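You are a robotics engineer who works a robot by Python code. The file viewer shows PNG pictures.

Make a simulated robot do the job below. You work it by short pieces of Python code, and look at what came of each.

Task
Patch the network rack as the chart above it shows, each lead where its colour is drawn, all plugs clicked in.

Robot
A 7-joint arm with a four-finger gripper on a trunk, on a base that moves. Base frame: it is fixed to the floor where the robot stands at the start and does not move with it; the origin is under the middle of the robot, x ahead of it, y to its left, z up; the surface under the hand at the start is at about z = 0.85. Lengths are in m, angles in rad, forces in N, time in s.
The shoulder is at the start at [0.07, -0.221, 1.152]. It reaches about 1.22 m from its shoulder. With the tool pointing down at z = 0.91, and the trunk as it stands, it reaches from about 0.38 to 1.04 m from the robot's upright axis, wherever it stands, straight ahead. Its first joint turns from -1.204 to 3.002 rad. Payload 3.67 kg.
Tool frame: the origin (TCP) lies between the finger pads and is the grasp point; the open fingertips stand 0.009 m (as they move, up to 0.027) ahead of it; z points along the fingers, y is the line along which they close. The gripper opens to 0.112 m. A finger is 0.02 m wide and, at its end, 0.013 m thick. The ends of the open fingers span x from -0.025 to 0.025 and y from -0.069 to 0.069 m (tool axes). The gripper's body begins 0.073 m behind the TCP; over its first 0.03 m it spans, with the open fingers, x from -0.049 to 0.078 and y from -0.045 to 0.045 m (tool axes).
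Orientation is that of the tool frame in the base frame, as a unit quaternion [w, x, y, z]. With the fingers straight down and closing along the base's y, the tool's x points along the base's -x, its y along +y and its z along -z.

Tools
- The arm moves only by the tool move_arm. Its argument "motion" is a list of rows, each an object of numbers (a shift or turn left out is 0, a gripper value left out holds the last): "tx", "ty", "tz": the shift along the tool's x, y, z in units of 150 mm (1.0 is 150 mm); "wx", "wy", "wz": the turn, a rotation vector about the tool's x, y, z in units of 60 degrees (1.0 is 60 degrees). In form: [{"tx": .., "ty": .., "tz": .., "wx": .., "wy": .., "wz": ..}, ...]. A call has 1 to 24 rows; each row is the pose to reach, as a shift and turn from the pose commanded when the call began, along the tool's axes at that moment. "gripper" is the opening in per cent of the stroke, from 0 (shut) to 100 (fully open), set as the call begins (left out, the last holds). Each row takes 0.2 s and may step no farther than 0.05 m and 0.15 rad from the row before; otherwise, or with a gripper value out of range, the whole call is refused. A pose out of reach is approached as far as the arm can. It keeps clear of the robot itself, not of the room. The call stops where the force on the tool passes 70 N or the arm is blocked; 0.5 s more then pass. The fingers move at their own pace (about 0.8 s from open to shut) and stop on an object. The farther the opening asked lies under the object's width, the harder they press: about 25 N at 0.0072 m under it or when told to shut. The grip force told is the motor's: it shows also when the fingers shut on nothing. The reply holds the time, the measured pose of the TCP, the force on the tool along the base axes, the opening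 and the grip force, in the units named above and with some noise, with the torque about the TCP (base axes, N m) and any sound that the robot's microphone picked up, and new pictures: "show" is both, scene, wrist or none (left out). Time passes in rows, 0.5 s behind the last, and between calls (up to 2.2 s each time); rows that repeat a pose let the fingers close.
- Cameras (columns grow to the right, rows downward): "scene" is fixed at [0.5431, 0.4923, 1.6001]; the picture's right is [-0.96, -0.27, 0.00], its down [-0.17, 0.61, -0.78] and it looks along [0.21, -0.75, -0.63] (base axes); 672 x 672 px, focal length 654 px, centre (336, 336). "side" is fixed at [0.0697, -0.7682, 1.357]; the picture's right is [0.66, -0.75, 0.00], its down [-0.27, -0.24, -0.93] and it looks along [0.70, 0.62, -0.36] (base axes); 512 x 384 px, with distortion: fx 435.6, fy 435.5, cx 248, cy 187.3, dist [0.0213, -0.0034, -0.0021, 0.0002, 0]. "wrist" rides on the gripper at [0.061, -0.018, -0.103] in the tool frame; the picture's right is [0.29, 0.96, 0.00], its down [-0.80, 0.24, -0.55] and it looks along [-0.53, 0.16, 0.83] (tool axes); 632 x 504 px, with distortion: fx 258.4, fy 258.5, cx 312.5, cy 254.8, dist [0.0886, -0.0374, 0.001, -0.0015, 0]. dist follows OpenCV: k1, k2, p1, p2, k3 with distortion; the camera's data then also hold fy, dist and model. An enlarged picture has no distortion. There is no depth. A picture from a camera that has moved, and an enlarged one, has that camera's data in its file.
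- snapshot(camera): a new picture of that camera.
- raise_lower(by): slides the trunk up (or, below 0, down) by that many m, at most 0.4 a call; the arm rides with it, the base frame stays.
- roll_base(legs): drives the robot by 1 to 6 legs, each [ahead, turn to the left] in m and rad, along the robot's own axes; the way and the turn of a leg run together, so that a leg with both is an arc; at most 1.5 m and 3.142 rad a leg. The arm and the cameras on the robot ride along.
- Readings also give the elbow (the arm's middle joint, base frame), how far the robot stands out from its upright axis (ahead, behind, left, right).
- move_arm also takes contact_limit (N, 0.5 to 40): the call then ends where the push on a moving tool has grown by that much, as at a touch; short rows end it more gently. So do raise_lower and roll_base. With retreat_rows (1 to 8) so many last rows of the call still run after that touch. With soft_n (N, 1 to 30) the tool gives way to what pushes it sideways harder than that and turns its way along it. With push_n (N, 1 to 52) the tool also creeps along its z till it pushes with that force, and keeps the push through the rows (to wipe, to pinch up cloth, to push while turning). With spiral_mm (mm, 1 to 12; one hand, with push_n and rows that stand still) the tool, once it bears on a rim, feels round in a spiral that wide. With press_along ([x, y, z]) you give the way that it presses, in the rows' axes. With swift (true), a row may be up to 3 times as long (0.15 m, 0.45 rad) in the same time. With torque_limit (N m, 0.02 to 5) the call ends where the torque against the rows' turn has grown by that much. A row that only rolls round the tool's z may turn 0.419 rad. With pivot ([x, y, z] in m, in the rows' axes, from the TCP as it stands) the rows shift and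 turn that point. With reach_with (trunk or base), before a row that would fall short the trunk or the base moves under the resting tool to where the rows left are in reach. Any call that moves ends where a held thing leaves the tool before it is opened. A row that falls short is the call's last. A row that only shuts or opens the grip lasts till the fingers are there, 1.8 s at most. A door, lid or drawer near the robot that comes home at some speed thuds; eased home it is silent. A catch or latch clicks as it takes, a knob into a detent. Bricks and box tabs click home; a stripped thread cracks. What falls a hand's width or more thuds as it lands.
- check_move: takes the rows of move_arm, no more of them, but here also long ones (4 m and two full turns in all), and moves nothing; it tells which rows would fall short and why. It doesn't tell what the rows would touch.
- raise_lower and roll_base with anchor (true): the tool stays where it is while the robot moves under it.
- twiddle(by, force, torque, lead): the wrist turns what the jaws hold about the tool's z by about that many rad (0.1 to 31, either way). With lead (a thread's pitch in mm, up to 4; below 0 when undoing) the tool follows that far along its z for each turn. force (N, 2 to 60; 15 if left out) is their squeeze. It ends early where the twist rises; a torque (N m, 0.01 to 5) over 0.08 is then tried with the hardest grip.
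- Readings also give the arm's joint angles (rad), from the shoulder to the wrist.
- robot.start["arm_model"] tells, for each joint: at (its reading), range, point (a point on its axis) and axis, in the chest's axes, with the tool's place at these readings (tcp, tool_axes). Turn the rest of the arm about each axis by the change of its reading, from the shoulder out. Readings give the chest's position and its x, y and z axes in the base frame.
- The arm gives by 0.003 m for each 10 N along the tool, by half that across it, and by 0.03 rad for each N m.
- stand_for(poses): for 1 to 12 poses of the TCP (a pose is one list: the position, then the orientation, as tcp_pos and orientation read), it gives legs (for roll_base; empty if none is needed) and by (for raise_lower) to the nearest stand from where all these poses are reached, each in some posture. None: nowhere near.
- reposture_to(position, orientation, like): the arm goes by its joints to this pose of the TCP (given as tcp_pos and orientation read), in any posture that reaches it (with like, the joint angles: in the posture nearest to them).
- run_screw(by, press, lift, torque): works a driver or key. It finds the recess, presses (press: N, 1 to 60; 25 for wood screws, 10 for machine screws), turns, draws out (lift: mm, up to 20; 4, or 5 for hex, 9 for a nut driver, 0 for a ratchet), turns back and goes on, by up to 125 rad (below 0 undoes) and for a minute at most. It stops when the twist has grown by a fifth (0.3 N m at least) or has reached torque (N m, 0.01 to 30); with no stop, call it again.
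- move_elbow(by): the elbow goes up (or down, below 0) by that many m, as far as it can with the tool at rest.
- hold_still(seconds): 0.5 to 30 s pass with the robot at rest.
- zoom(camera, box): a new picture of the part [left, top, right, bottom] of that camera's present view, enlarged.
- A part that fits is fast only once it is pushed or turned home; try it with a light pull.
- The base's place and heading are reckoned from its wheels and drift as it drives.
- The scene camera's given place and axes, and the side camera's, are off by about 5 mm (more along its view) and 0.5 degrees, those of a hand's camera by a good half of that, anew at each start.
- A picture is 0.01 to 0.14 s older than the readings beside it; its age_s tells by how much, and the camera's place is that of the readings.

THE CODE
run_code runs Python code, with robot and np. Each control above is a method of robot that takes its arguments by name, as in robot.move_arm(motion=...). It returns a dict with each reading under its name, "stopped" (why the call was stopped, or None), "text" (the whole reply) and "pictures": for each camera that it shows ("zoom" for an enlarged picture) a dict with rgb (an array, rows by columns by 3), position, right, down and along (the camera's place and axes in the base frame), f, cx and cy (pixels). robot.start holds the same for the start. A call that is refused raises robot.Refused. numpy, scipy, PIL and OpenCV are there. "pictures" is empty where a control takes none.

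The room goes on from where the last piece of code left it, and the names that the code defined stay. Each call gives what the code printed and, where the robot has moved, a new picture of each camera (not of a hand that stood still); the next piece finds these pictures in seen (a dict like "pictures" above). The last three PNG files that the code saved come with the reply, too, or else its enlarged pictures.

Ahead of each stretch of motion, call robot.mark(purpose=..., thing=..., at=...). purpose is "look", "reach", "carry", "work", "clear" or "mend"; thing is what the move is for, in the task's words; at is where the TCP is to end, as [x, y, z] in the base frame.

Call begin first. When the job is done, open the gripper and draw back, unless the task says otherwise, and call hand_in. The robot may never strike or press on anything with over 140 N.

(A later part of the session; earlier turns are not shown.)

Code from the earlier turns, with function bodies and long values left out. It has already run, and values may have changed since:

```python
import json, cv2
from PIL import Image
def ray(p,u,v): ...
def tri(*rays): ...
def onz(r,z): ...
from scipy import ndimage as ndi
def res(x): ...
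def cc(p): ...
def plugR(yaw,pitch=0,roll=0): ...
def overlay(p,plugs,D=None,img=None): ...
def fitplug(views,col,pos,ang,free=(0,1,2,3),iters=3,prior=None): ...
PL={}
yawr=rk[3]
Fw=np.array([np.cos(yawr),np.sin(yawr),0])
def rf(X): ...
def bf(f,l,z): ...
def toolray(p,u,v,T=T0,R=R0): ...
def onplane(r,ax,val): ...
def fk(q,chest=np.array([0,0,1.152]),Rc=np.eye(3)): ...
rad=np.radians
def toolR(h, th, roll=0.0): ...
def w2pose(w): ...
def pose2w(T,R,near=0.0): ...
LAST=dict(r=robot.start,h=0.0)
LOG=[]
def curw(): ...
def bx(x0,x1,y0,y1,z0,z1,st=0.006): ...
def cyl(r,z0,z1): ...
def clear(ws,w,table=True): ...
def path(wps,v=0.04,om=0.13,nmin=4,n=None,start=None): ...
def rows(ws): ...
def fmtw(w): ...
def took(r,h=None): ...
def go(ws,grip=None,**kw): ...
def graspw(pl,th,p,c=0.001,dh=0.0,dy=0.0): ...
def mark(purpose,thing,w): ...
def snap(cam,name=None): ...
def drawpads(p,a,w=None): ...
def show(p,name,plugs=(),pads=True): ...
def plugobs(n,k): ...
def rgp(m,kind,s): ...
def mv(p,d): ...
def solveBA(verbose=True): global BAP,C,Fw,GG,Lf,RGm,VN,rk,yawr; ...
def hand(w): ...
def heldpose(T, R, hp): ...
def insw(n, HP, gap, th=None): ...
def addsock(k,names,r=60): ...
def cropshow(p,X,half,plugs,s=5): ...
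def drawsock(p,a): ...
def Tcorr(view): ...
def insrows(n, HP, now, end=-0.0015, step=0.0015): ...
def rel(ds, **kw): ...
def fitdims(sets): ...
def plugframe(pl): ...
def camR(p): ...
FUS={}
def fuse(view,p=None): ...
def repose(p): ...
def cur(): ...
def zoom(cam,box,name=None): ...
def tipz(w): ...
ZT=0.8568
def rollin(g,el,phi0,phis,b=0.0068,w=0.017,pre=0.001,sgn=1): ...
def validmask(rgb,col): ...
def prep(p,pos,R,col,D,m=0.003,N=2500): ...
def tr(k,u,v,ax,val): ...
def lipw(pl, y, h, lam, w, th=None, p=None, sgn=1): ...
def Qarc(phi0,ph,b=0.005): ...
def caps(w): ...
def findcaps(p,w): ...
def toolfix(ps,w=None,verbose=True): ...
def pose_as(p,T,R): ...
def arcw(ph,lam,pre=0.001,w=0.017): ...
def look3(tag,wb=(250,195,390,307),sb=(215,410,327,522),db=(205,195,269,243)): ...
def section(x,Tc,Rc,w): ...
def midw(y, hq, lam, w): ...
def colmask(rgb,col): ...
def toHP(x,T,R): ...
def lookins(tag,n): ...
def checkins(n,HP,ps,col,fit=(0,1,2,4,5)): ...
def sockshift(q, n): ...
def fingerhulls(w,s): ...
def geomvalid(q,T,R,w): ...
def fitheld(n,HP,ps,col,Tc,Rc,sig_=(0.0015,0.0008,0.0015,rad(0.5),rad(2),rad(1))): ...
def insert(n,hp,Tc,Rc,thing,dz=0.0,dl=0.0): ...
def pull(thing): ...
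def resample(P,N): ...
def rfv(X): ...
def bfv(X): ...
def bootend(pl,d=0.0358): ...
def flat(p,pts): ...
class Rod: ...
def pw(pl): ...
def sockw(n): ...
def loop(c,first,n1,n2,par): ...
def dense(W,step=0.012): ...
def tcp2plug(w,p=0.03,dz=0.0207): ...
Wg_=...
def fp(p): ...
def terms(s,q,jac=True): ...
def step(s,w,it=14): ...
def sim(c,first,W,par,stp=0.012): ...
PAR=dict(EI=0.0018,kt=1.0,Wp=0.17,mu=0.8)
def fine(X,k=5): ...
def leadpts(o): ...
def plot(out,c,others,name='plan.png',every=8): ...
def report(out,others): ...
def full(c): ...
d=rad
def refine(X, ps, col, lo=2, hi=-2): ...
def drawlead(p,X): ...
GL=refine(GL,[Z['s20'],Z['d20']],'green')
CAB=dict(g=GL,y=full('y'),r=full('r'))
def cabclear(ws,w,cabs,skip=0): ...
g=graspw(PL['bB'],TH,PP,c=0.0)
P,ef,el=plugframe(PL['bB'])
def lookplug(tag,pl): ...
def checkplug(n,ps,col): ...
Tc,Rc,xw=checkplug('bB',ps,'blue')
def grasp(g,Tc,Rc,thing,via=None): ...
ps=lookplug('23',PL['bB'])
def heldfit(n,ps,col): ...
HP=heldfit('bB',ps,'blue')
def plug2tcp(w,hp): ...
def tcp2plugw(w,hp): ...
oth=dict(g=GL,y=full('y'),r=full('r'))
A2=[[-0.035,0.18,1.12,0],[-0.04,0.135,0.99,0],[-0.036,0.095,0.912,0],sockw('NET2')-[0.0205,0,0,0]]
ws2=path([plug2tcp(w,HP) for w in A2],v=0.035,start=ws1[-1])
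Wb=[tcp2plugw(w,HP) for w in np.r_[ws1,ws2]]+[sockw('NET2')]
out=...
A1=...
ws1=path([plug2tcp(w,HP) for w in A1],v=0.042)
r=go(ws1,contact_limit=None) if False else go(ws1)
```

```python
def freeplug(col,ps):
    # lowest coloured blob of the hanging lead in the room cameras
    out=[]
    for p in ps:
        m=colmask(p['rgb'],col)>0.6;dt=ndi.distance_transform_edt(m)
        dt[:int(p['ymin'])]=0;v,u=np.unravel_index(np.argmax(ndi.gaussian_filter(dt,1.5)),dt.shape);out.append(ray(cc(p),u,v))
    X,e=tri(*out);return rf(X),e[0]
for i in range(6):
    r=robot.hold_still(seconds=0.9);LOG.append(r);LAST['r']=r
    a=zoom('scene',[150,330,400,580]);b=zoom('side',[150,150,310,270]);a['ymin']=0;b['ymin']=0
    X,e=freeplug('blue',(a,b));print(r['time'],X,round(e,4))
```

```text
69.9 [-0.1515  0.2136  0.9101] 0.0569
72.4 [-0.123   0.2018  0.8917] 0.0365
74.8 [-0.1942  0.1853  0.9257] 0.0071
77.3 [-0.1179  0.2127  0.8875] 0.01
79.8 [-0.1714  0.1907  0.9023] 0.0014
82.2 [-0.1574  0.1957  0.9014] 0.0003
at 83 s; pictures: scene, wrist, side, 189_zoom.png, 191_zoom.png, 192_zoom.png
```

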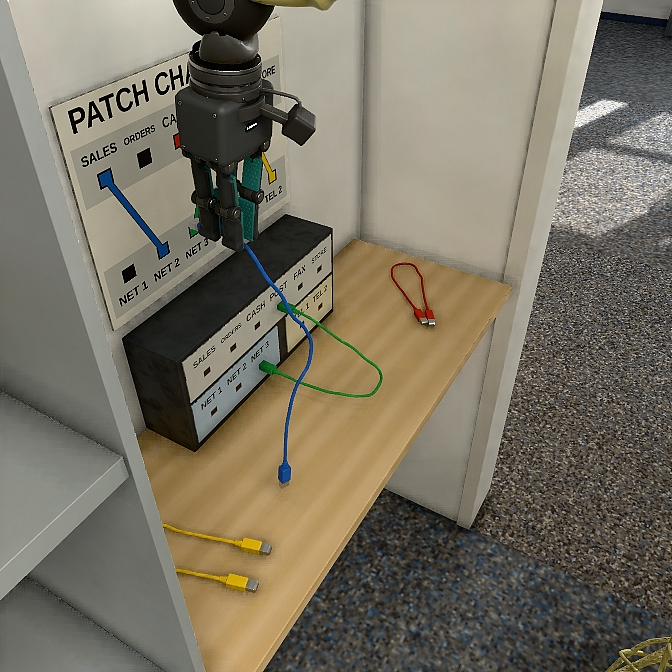

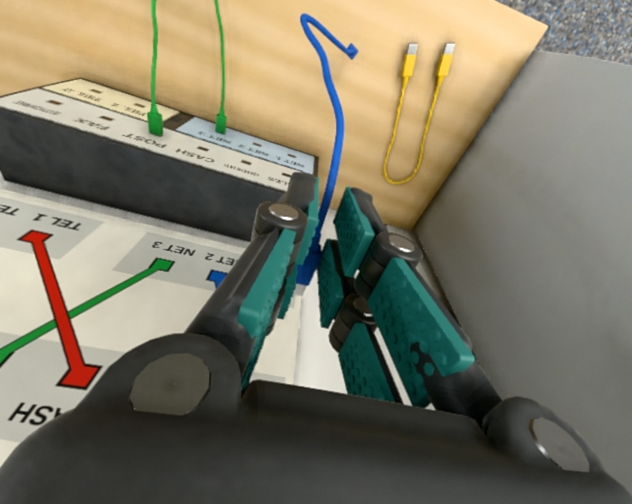

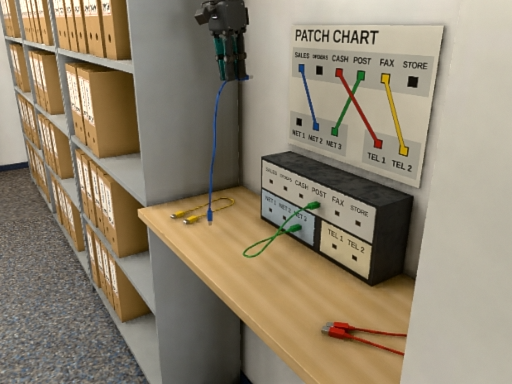

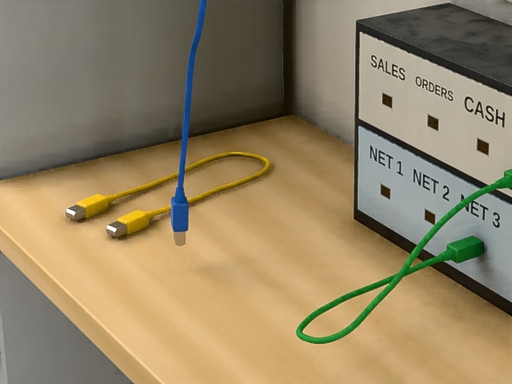

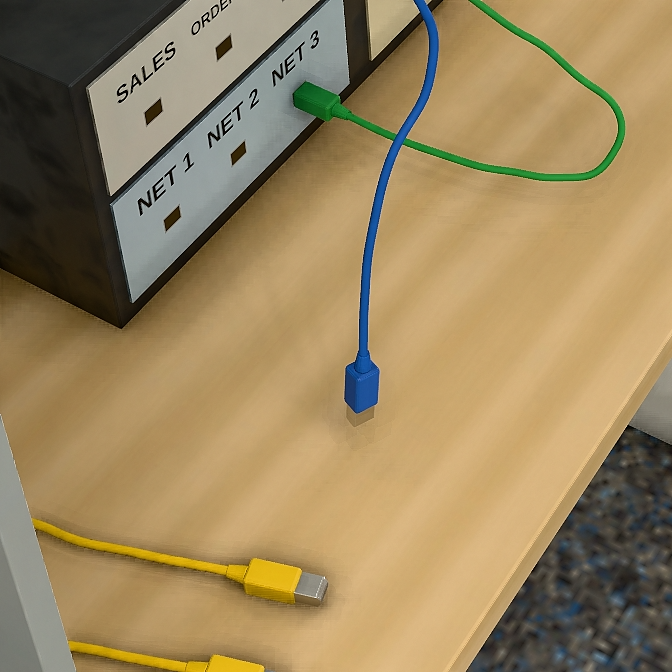

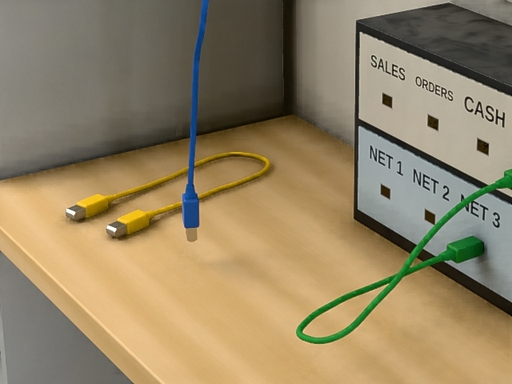

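```python
for par in (dict(EI=.0018,kt=1.3,Wp=.32,mu=.5),dict(EI=.0018,kt=1.0,Wp=.32,mu=.5),dict(EI=.0018,kt=1.6,Wp=.4,mu=.45)):
    r_,out=sim('g','A',Wg_,par);print('green',fp(r_.plug()))
    r_=Rod('b','B',par);r_.base(tcp2plugw(curw(),HP));r_.solve(200);print('hang',fp(r_.plug()))
def simfrom(c,first,W,par,stp=0.012):
    r=Rod(c,first,par);r.base(W[0]);r.solve(300);r.step(W[0]);out=[]
    for w in dense(W,stp):
        r.step(w);out.append((w,r.nodes(),r.plug()))
    return r,out
PAR=dict(EI=.0018,kt=1.2,Wp=.32,mu=.5)
A2=[[-0.045,0.2,1.215,0],[-0.035,0.205,1.11,0],[-0.04,0.175,0.975,d(-6)],[-0.04,0.11,0.905,d(-3)],sockw('NET2')-[0.0205,0,0,0]]
ws2=path([plug2tcp(w,HP) for w in A2],v=0.028)
Wb=[tcp2plugw(w,HP) for w in np.r_[[curw()],ws2]]+[sockw('NET2')]
for par in (dict(PAR,Wp=0.25,mu=0.3),dict(PAR,Wp=0.4,mu=1.0),PAR):
    r_,out=simfrom('b','B',Wb,par);report(out,oth)
plot(out,'b',oth,every=5);print(len(ws2),clear(ws2,0.014))
```

```text
green f -0.092 l 0.194 z 0.860 h 73 pitch 0 roll -47
hang f -0.150 l 0.204 z 0.890 h 70 pitch 81 roll -82
green f -0.091 l 0.194 z 0.860 h 73 pitch 0 roll -45
hang f -0.147 l 0.202 z 0.892 h 61 pitch 81 roll -80
green f -0.089 l 0.200 z 0.860 h 73 pitch 1 roll -48
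hang f -0.151 l 0.198 z 0.882 h 79 pitch 83 roll -85
end f -0.059 l 0.280 z 0.857 h 48 pitch -0 roll -0 | g 0.060@35 | y 0.020@22 | r 0.325@36 | min f of plug -0.149, max z 0.900, n 37
end f -0.146 l 0.201 z 0.857 h 64 pitch -0 roll -1 | g 0.011@28 | y 0.075@2 | r 0.236@36 | min f of plug -0.149, max z 0.883, n 37
end f -0.099 l 0.267 z 0.857 h 56 pitch -0 roll -1 | g 0.057@36 | y 0.025@25 | r 0.309@36 | min f of plug -0.149, max z 0.891, n 37
18 {'rack': (0.0227, 'box', 17), 'back': (0.1157, 'box', 17), 'left': (0.1826, 'wrist', 6), 'right': (0.4774, 'wrist', 17), 'table': (0.0388, 'fingers', 17)}
at 83 s; pictures: plan.png
```

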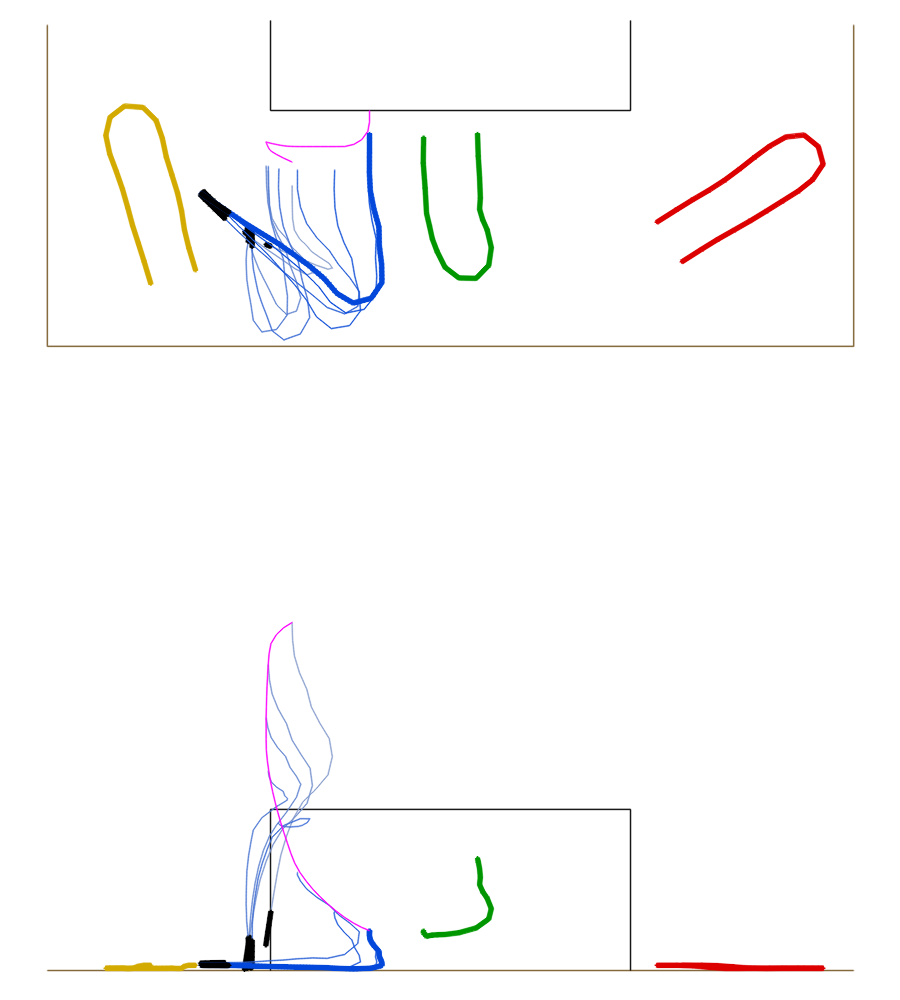

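```python
PARS=(dict(PAR,Wp=0.25,mu=0.3),PAR,dict(PAR,Wp=0.38,mu=0.8))
cands=[[[-0.045,0.183,1.21,0],[-0.035,0.17,1.11,0],[-0.04,0.145,0.985,d(-6)],[-0.04,0.105,0.908,d(-3)]],
       [[-0.04,0.19,1.21,0],[-0.03,0.155,1.11,0],[-0.035,0.125,1.0,d(-12)],[-0.038,0.098,0.915,d(-8)]],
       [[-0.04,0.20,1.21,0],[-0.03,0.165,1.11,d(-8)],[-0.035,0.135,1.0,d(-20)],[-0.04,0.10,0.915,d(-12)]]]
for A in cands:
    ws2=path([plug2tcp(w,HP) for w in A+[sockw('NET2')-[0.0205,0,0,0]]],v=0.028)
    Wb=[tcp2plugw(w,HP) for w in np.r_[[curw()],ws2]]+[sockw('NET2')]
    print(len(ws2),clear(ws2,0.014)['rack'],cabclear(ws2,0.014,dict(g=GL)))
    for par in PARS:
        r_,out=simfrom('b','B',Wb,par);report(out,dict(g=GL,y=full('y')))
```

```text
17 (0.0227, 'box', 16) {'g': (0.037, 'fingers', 16)}
end f -0.073 l 0.265 z 0.857 h 50 pitch -0 roll -1 | g 0.060@33 | y 0.029@22 | min f of plug -0.149, max z 0.900, n 35
end f -0.110 l 0.242 z 0.857 h 58 pitch -0 roll -1 | g 0.044@34 | y 0.047@24 | min f of plug -0.149, max z 0.891, n 35
end f -0.140 l 0.193 z 0.857 h 66 pitch -0 roll -1 | g 0.004@27 | y 0.085@2 | min f of plug -0.149, max z 0.885, n 35
17 (0.0227, 'box', 16) {'g': (0.037, 'fingers', 16)}
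end f -0.082 l 0.265 z 0.857 h 53 pitch -0 roll -1 | g 0.059@34 | y 0.023@22 | min f of plug -0.149, max z 0.900, n 35
end f -0.116 l 0.232 z 0.857 h 60 pitch -0 roll -1 | g 0.038@34 | y 0.054@25 | min f of plug -0.149, max z 0.891, n 35
end f -0.135 l 0.195 z 0.857 h 64 pitch -0 roll -1 | g 0.006@27 | y 0.081@2 | min f of plug -0.149, max z 0.885, n 35
18 (0.0227, 'box', 17) {'g': (0.037, 'fingers', 17)}
end f -0.061 l 0.276 z 0.857 h 48 pitch -0 roll -0 | g 0.060@35 | y 0.019@23 | min f of plug -0.149, max z 0.900, n 37
end f -0.105 l 0.253 z 0.857 h 57 pitch -0 roll -1 | g 0.050@36 | y 0.035@25 | min f of plug -0.149, max z 0.891, n 37
end f -0.138 l 0.202 z 0.857 h 64 pitch -0 roll -1 | g 0.017@29 | y 0.075@3 | min f of plug -0.149, max z 0.885, n 37
at 83 s; pictures: none, as the robot has not moved
```

```python
ws2=path([plug2tcp(w,HP) for w in cands[0]+[sockw('NET2')-[0.0205,0,0,0]]],v=0.026)
print(len(ws2),robot.check_move(motion=rows(ws2))['text'])
mark('carry','blue lead, first plug to NET 2',insw('NET2',HP,0))
r=go(ws2)
ps=lookins('25','NET2')
Tc,Rc=toolfix(ps[1:])
hp,Tc2,Rc2=fitheld('NET2',HP,ps,'blue',Tc,Rc)
```

```text
18 every row is in reach
t 86.6 f -0.0629 l 0.0930 z 0.9186 h -0.31 th 6.74 roll 0.18 | F(f,l,z) [-0.2  0.4  0. ] | open 0.0139 grip 24.7 | stopped None
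  q [2.342, -0.126, 0.023, 1.648, 0.056, -0.578, 0.339] torque [-0.01, 0.02, 0.0]
  > joints allow a turn about the tool's z of: [1.047, -4.189]
toolfix 3 caps; shift (f,l,z) mm [-0.9  -0.99  0.37] rot [ 0.4 -0.3  0.2] res [-0.3  0.4 -0.1 -0.4 -0.1  0.2]
wrist socket shift mm [0.29 0.01] score 33.3; scene socket shift mm [-0.01 -0.01] score 65.7; side socket shift mm [ 0.05 -0.01] score 55.0; 
HP [-0.0391 -0.      0.0286] [-0.0247  6.7336 -0.3482] | nose tip from socket mm [-8.6  1.5 -0.3] angles [-0.3 -0.  -0.1]
at 87 s; pictures: scene, wrist, side, o0.png
```

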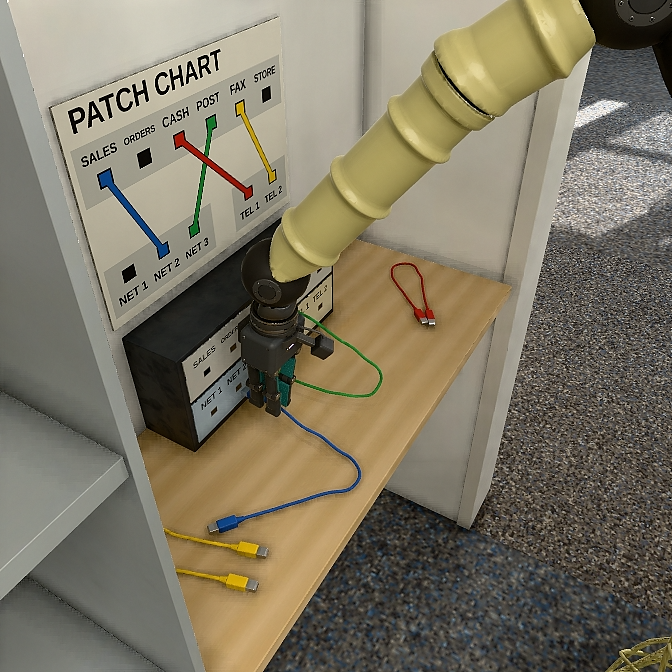

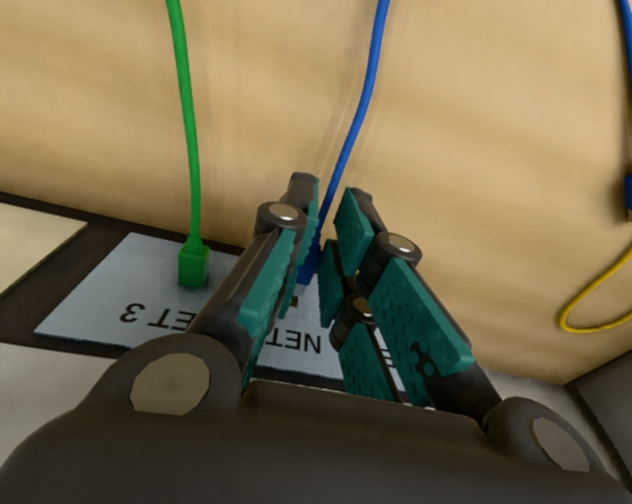

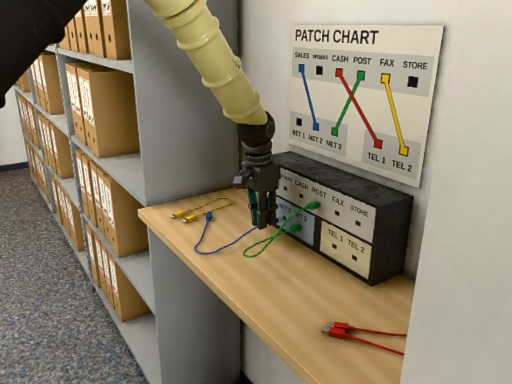

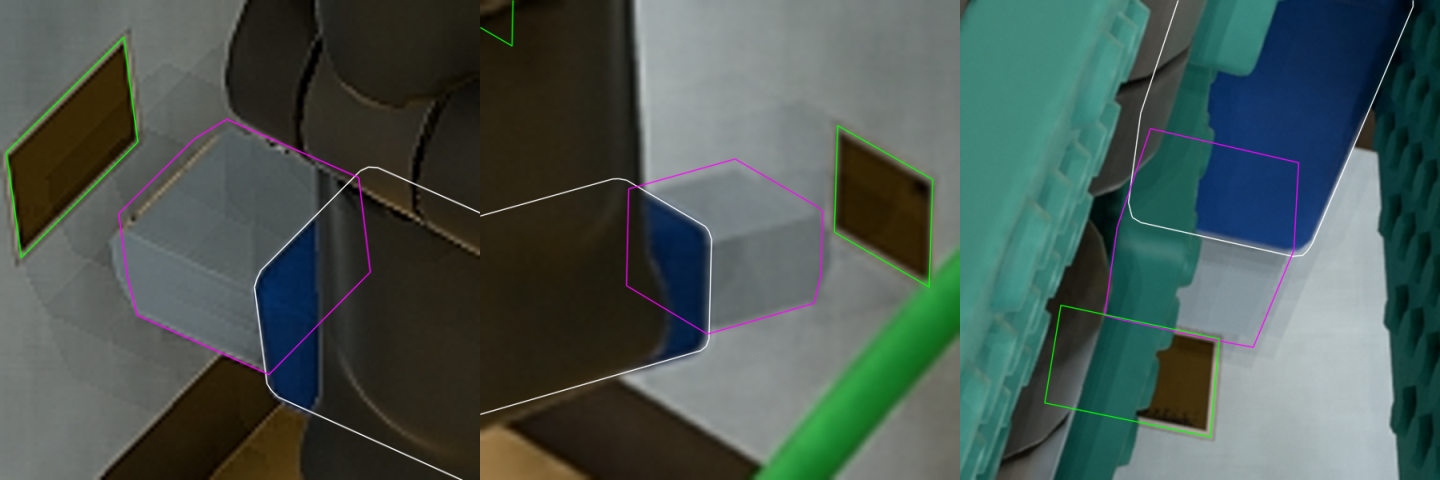

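```python
HP=hp
ok=insert('NET2',hp,Tc2,Rc2,'blue plug',dz=0.0003);print(ok)
if ok: pull('blue plug in NET 2')
ps=lookins('26','NET2')
pa=zoom('scene',[170,480,282,592],'s26b');pb=zoom('side',[165,190,251,254],'d26b')
Image.fromarray(np.hstack([cv2.resize(p['rgb'],(int(450*p['rgb'].shape[1]/p['rgb'].shape[0]),450)) for p in ps])).save('o0.png')
Image.fromarray(pa['rgb']).save('o1.png');Image.fromarray(pb['rgb']).save('o2.png')
```

```text
t 88.3 f -0.0508 l 0.0901 z 0.9210 h 0.24 th 6.55 roll 0.25 | F(f,l,z) [-4.3 -0.9  0.9] | open 0.0139 grip 24.7 | stopped None
  q [2.327, -0.115, 0.019, 1.613, 0.049, -0.602, 0.326] torque [0.0, 0.0, 0.0]
  > joints allow a turn about the tool's z of: [1.047, -4.189]
t 90.0 f -0.0419 l 0.0904 z 0.9203 h 0.18 th 6.04 roll 0.11 | F(f,l,z) [-13.2  -0.9   0.2] | open 0.0139 grip 25.4 | stopped None
  q [2.311, -0.11, 0.016, 1.58, 0.047, -0.63, 0.323] torque [0.06, 0.27, -0.03]
  > joints allow a turn about the tool's z of: [1.222, -4.189]
  > heard: snap
True
t 91.1 f -0.0416 l 0.0905 z 0.9194 h 0.29 th 7.14 roll 0.30 | F(f,l,z) [ 9.   1.  -1.8] | open 0.0139 grip 24.8 | stopped None
  q [2.32, -0.113, 0.016, 1.597, 0.047, -0.6, 0.325] torque [-0.02, -0.19, 0.06]
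  > joints allow a turn about the tool's z of: [1.222, -4.189]
pull 9.0 N, hand moved 0.4 mm
at 91 s; pictures: scene, wrist, side, o0.png, o1.png, o2.png
```

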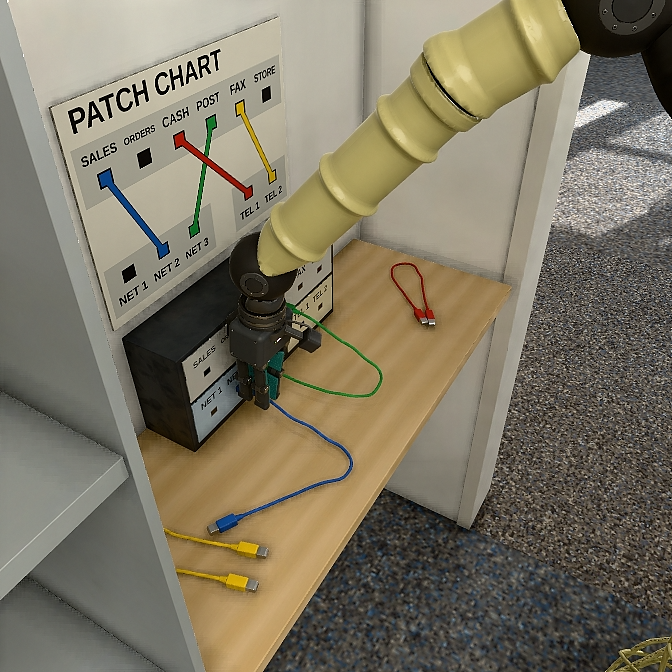

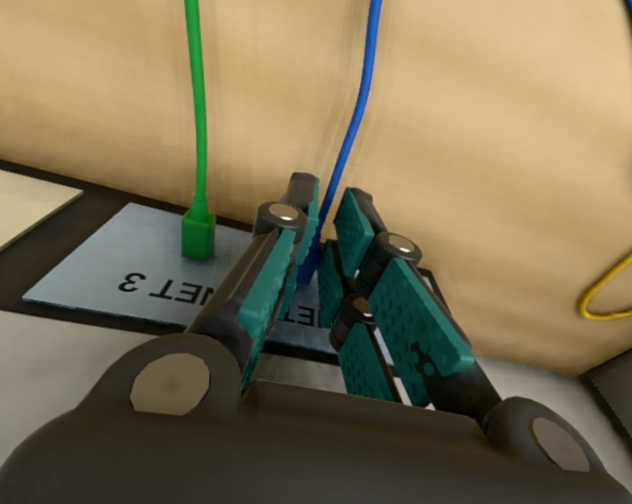

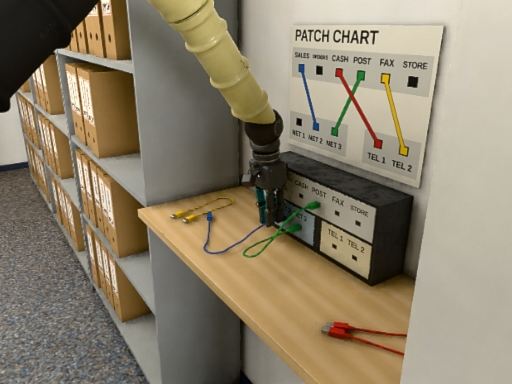

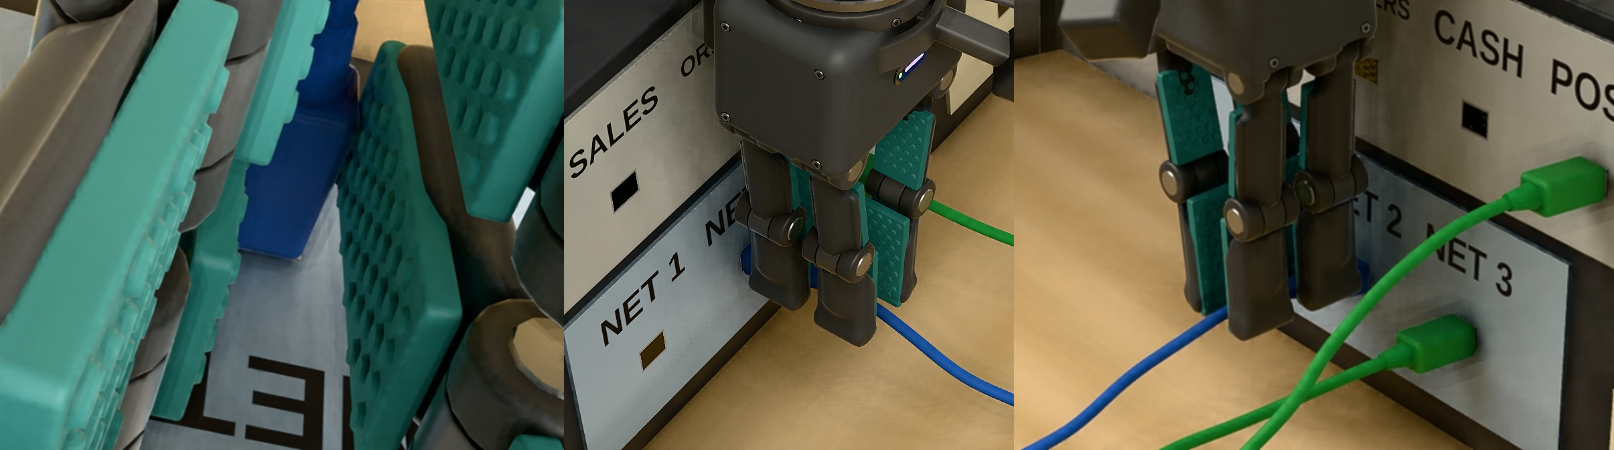

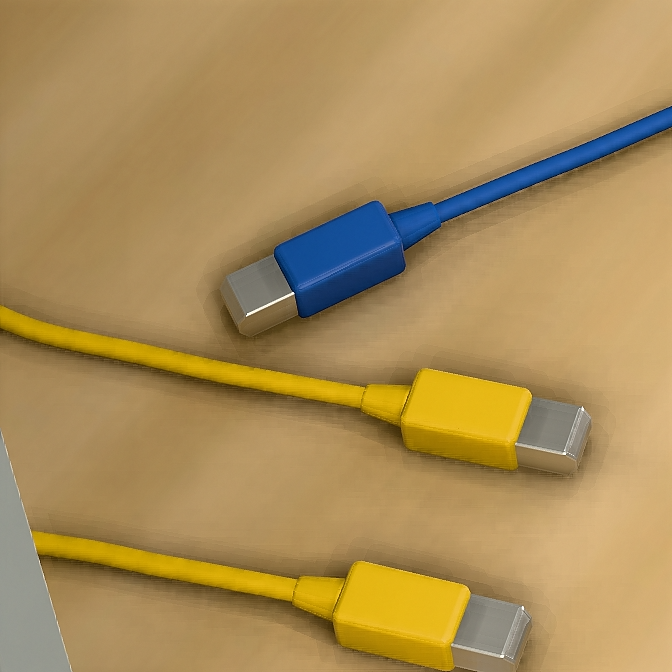

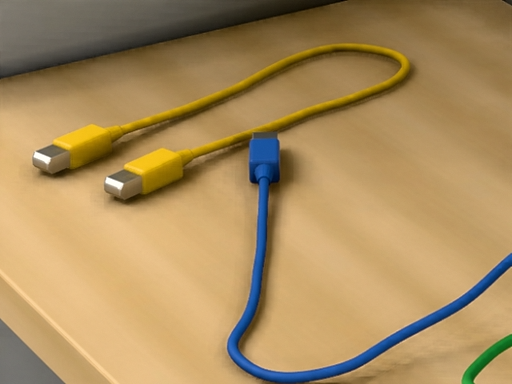

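```python
def pull(thing):
    F=np.array(LAST['r']['ft_force'])@Fw;d=(3.0-F)*0.00036
    mark('work','light pull on '+thing,curw());f0=curw()[0]
    r=rel([(-d*k,0,0) for k in (0.35,0.7,0.9,1.0)])
    print('pull %.1f N, hand moved %.1f mm'%(np.array(r['ft_force'])@Fw,(curw()[0]-f0)*1e3))
def guess(p,uf,ur,z=None):
    z=ZT+0.005 if z is None else z
    a=onz(ray(p,*uf),z);b=onz(ray(p,*ur),z);dd=a-b
    return np.r_[a[:2],ZT],[np.arctan2(dd[1],dd[0]),0,0]
vs=[cc(pa),cc(pb)]
for v in vs: v['valid']=np.ones(v['rgb'].shape[:2],bool)
for n,col,uf,ur in [('bA','blue',(285,270),(390,222)),('yA','yellow',(525,412),(415,392)),('yB','yellow',(462,608),(348,585))]:
    pos,ang=guess(vs[0],uf,ur);PL[n],e=fitplug(vs if n[0]=='b' else vs[:1],col,pos,ang,free=(0,1,2,3,5) if n[0]=='b' else (0,1,3));print(n,rf(PL[n][:3]),np.degrees(PL[n][3]-yawr),np.degrees(PL[n][5]),e)
Yc=np.array(flat(vs[0],[(590,440),(520,430),(410,410),(365,398),(250,378),(150,355),(50,335),(0,318)]));Yc[:3,2]=ZT
P,ef,el=plugframe(PL['bA']);print(np.round(np.stack([(Yc-P)@ef,(Yc-P)@el],1)*1e3,1))
```

```text
bA [-0.11    0.2871  0.857 ] 61.30131034957221 0.15334802189824254 0.1250728633881432
yA [-0.1768  0.2896  0.8568] -162.0164196340514 0.0 0.0872950085359028
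yB [-0.1925  0.333   0.8568] -163.2675504036825 0.0 0.08505834952210371
[[-41.5  66.8]
 [-29.7  56.9]
 [-11.5  40.5]
 [ -4.4  32.8]
 [ 15.   15.6]
 [ 31.5  -0.8]
 [ 48.4 -16.7]
 [ 56.3 -26.4]]
at 91 s; pictures: none, as the robot has not moved
```

```python
PL['bA'][2]=ZT;PL['bA'][4:]=0
g=graspw(PL['bA'],0,0.0065,c=0.0008,dy=-0.001);hov=g+[0,0,0.026,0,0,0];w0=curw()
ws=np.r_[[w0],path([w0+[-0.004,0,0.02,0,0,0],[-0.075,0.13,0.96,rad(16),rad(5),0],hov+[0.005,-0.02,0.03,rad(-6),0,0],hov],v=0.03)]
print(len(ws),clear(ws,0.024),cabclear(ws,0.024,dict(g=GL)));print(robot.check_move(motion=rows(ws))['text'])
mark('reach','blue lead, second plug',g)
r=go(ws,grip=0.024)
ps=lookplug('27',PL['bA']);Tc,Rc,xw=checkplug('bA',ps,'blue')
```

```text
14 {'rack': (0.0039, 'box', 0), 'back': (0.0969, 'box', 0), 'left': (0.129, 'wrist', 13), 'right': (0.476, 'wrist', 2), 'table': (0.0261, 'fingers', 13)} {'g': (0.032, 'fingers', 0)}
every row is in reach
t 95.5 f -0.1256 l 0.2587 z 0.9044 h 61.16 th -0.09 roll 0.11 | F(f,l,z) [ 0.1 -0.6 -1. ] | open 0.0239 grip 0.0 | stopped None
  q [2.251, -0.138, 0.335, 1.506, -0.25, -0.768, -0.298] torque [0.01, -0.05, 0.0]
  > joints allow a turn about the tool's z of: [1.047, -3.142]
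toolfix 4 caps; shift (f,l,z) mm [0.   0.15 0.79] rot [-0.1  0.2 -0. ] res [ 0.2  0.4  0.4 -0.2 -0.2  0.2 -0.4 -0.2]
wrist view puts the plug at [-0.1097  0.2869  0.8568] 61.104871155262764 room cameras [-0.11    0.2871  0.8568] 61.30131034957221
at 95 s; pictures: scene, wrist, side, o0.png, o1.png, o2.png
```

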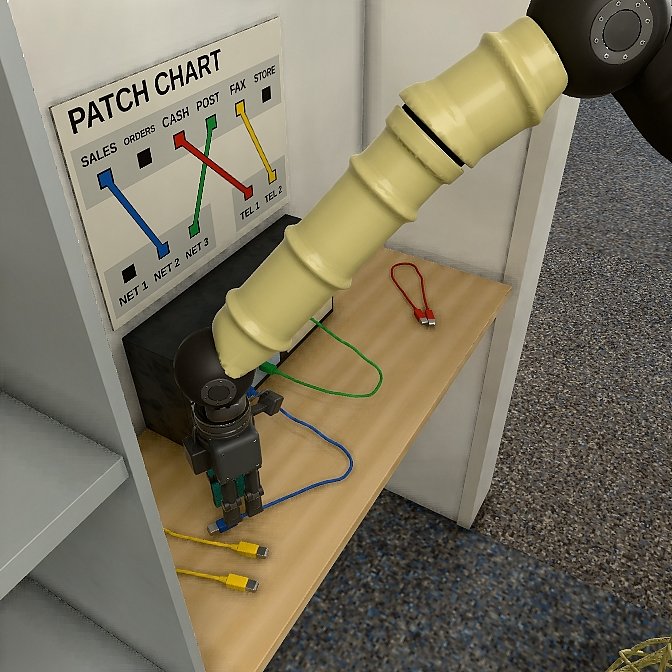

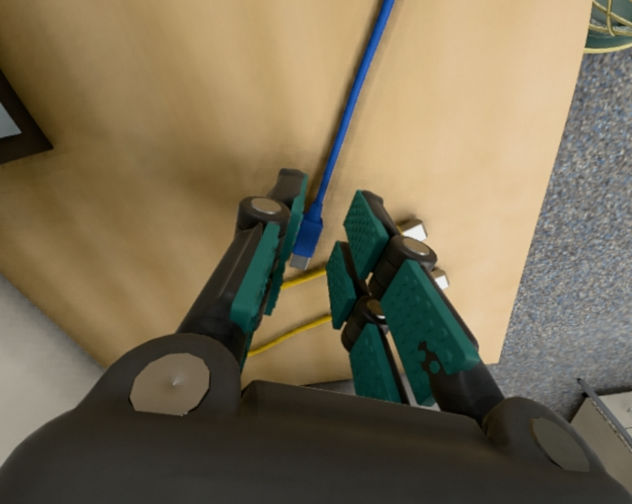

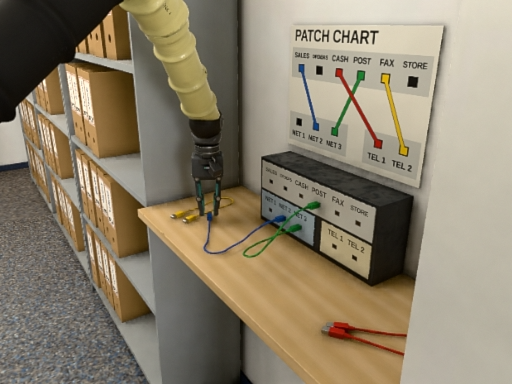

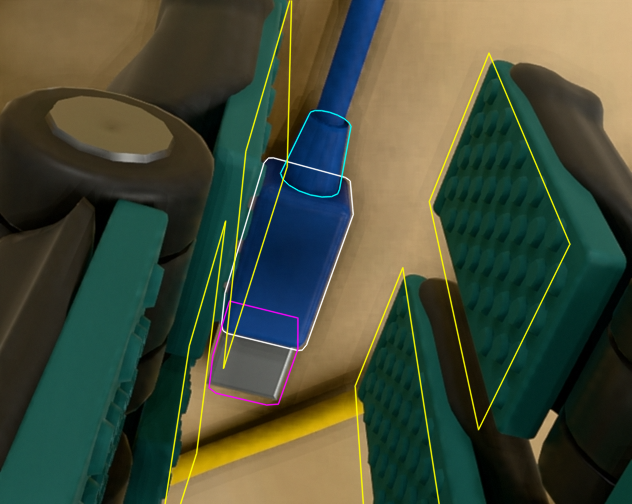

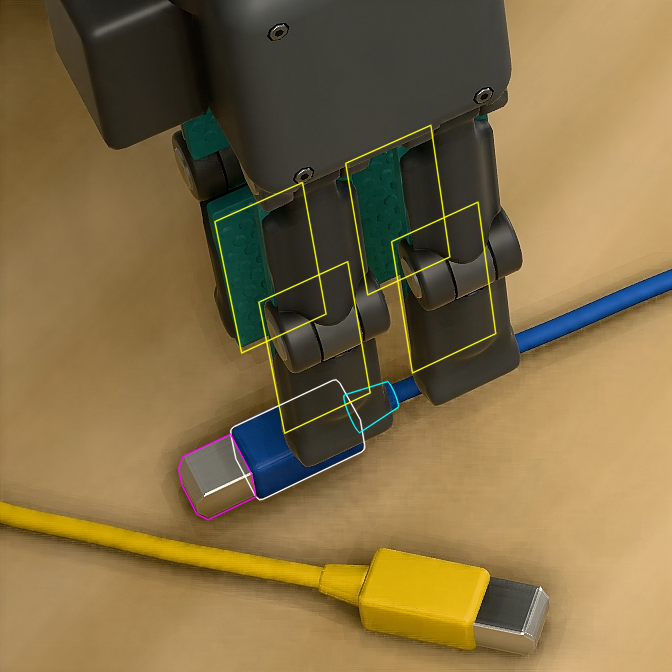

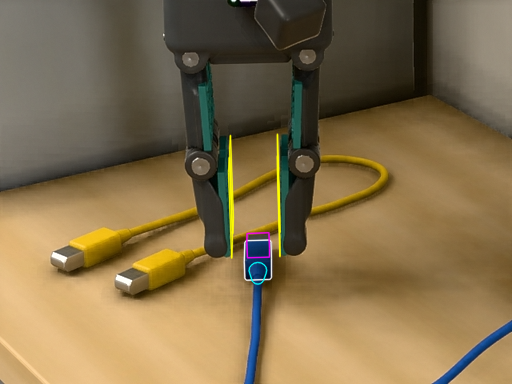

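```python
r=grasp(g+[0,0,0.0004,0,0,0],Tc,Rc,'blue lead, second plug')
assert 0.0132<r['opening']<0.0148
ps=lookplug('28',PL['bA']);HP=heldfit('bA',ps,'blue')
pre=insw('SALES',HP,0.021);w0=curw()
ws=path([w0+[0,-0.004,0.02,rad(-3),0,0],[-0.10,0.205,0.955,rad(30),0,0],[-0.07,0.156,0.994,rad(4),0,0],pre],v=0.026,om=0.11)
print(len(ws),clear(ws,0.014),cabclear(ws,0.014,dict(g=GL)))
mark('carry','blue lead, second plug to SALES',insw('SALES',HP,0))
r=go(ws)
ps=lookins('29','SALES')
Tc,Rc=toolfix(ps[1:])
hp,Tc2,Rc2=fitheld('SALES',HP,ps,'blue',Tc,Rc)
```

```text
t 97.0 f -0.1234 l 0.2590 z 0.8779 h 61.18 th 0.00 roll 0.08 | F(f,l,z) [-0.5  0.5 -0.4] | open 0.0239 grip 0.1 | stopped None
  q [2.215, -0.147, 0.323, 1.497, -0.255, -0.738, -0.297] torque [-0.03, -0.03, 0.0]
  > joints allow a turn about the tool's z of: [1.047, -3.142]
t 97.8 f -0.1239 l 0.2585 z 0.8775 h 61.19 th -0.10 roll 0.13 | F(f,l,z) [-0.3  0.8  0.2] | open 0.0142 grip 25.3 | stopped None
  q [2.215, -0.147, 0.323, 1.499, -0.255, -0.738, -0.297] torque [0.01, -0.01, -0.02]
  > mean force: [0.0, 0.27, 0.26]
  > joints allow a turn about the tool's z of: [1.047, -3.142]
toolfix 4 caps; shift (f,l,z) mm [-0.2   0.79  1.07] rot [-0.1  0.3 -0.2] res [ 0.1  0.3 -1.7  0.3  0.   0.1  1.9 -0.3]
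HP [-0.0316 -0.0002  0.0217] [-0.     -0.1143 -0.1329]
14 {'rack': (0.0255, 'fingers', 13), 'back': (0.085, 'wrist', 13), 'left': (0.1292, 'wrist', 0), 'right': (0.5365, 'wrist', 13), 'table': (0.0052, 'fingers', 0)} {'g': (0.123, 'fingers', 13)}
t 100.9 f -0.0519 l 0.1491 z 0.9967 h 0.19 th -0.09 roll -0.03 | F(f,l,z) [ 1.1 -0.1  0.5] | open 0.0142 grip 25.1 | stopped None
  q [2.365, -0.148, 0.066, 1.466, 0.075, -0.892, 0.37] torque [0.01, 0.02, -0.02]
  > joints allow a turn about the tool's z of: [0.873, -4.014]
toolfix 4 caps; shift (f,l,z) mm [-1.22 -0.61  0.95] rot [ 0.3 -0.4  0.1] res [-0.2  0.2 -0.1 -0.1  0.2  0.3 -0.  -0.1]
wrist socket shift mm [0.25 0.09] score 48.9; scene socket shift mm [ 0.01 -0.02] score 53.5; side socket shift mm [0.11 0.08] score 37.1; 
HP [-0.0315  0.0001  0.0215] [-0.083   0.0794 -0.3365] | nose tip from socket mm [-8.7 -1.5  0.6] angles [ 0.1  0.2 -0.3]
at 101 s; pictures: scene, wrist, side, o0.png
```

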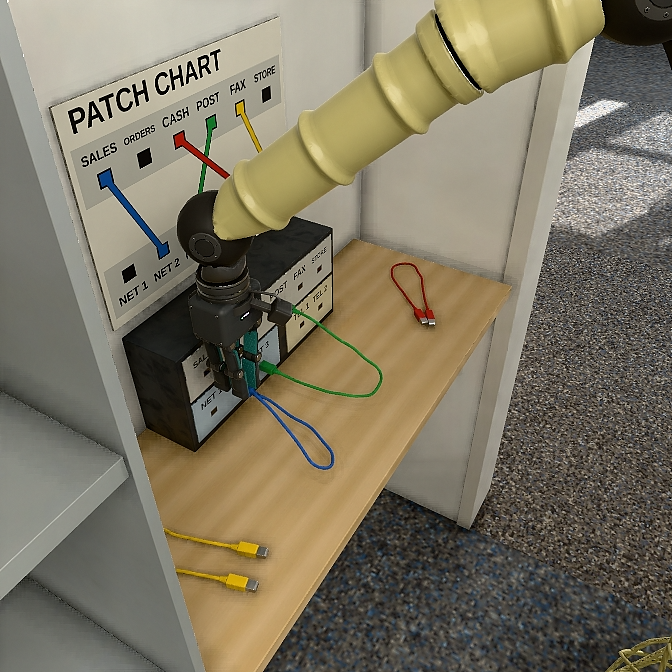

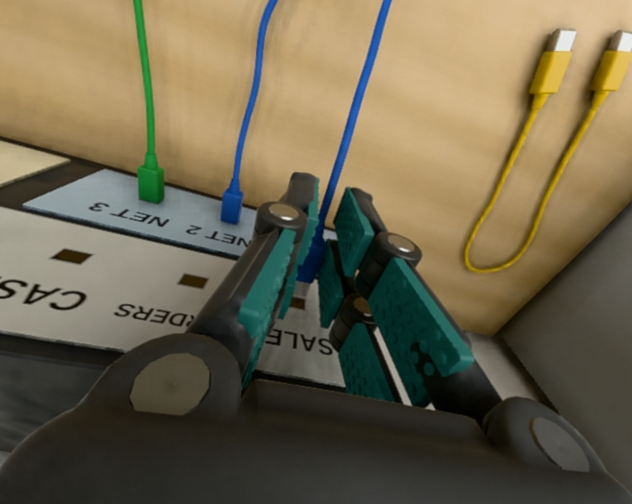

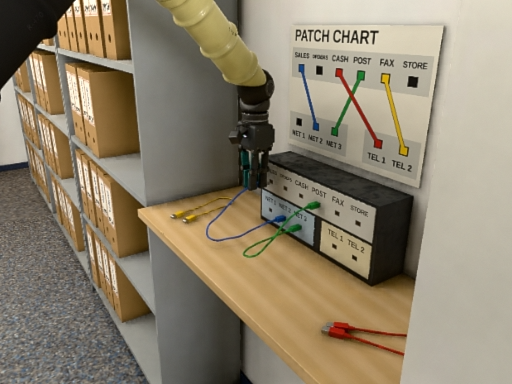

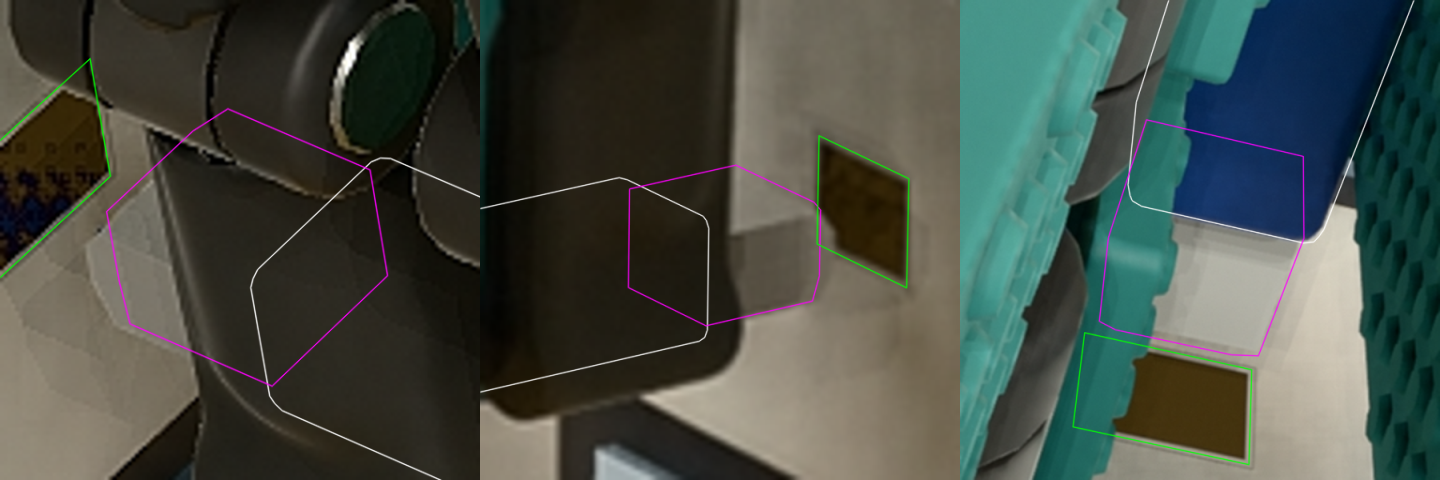

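```python
HP=hp
ok=insert('SALES',hp,Tc2,Rc2,'blue plug',dz=0.0003);print(ok)
if ok: pull('blue plug in SALES')
p1=zoom('wrist',[245,230,365,326]);pa=zoom('scene',[370,245,466,341],'s30');pb=zoom('side',[312,300,412,375],'d30');pc=zoom('scene',[402,292,450,340],'s30b')
Image.fromarray(np.hstack([p1['rgb'],cv2.resize(pb['rgb'],(672,504))])).save('o0.png');Image.fromarray(pa['rgb']).save('o1.png');Image.fromarray(pc['rgb']).save('o2.png')
```

```text
t 102.7 f -0.0424 l 0.1507 z 0.9957 h -0.01 th 0.25 roll 0.51 | F(f,l,z) [-0.8 -1.9  0.7] | open 0.0142 grip 25.0 | stopped stopped in row 7: the force on the tool changed by as much as was asked; the commanded pose now lies on the row's line, as far along as the tool got
  q [2.349, -0.143, 0.065, 1.44, 0.075, -0.895, 0.368] torque [-0.06, -0.03, -0.08]
  > joints allow a turn about the tool's z of: [0.873, -4.014]
  > stopped in row 7: the force on the tool changed by as much as was asked; the commanded pose now lies on the row's line, as far along as the tool got
did not enter freely
False
at 103 s; pictures: scene, wrist, side, o0.png, o1.png, o2.png
```

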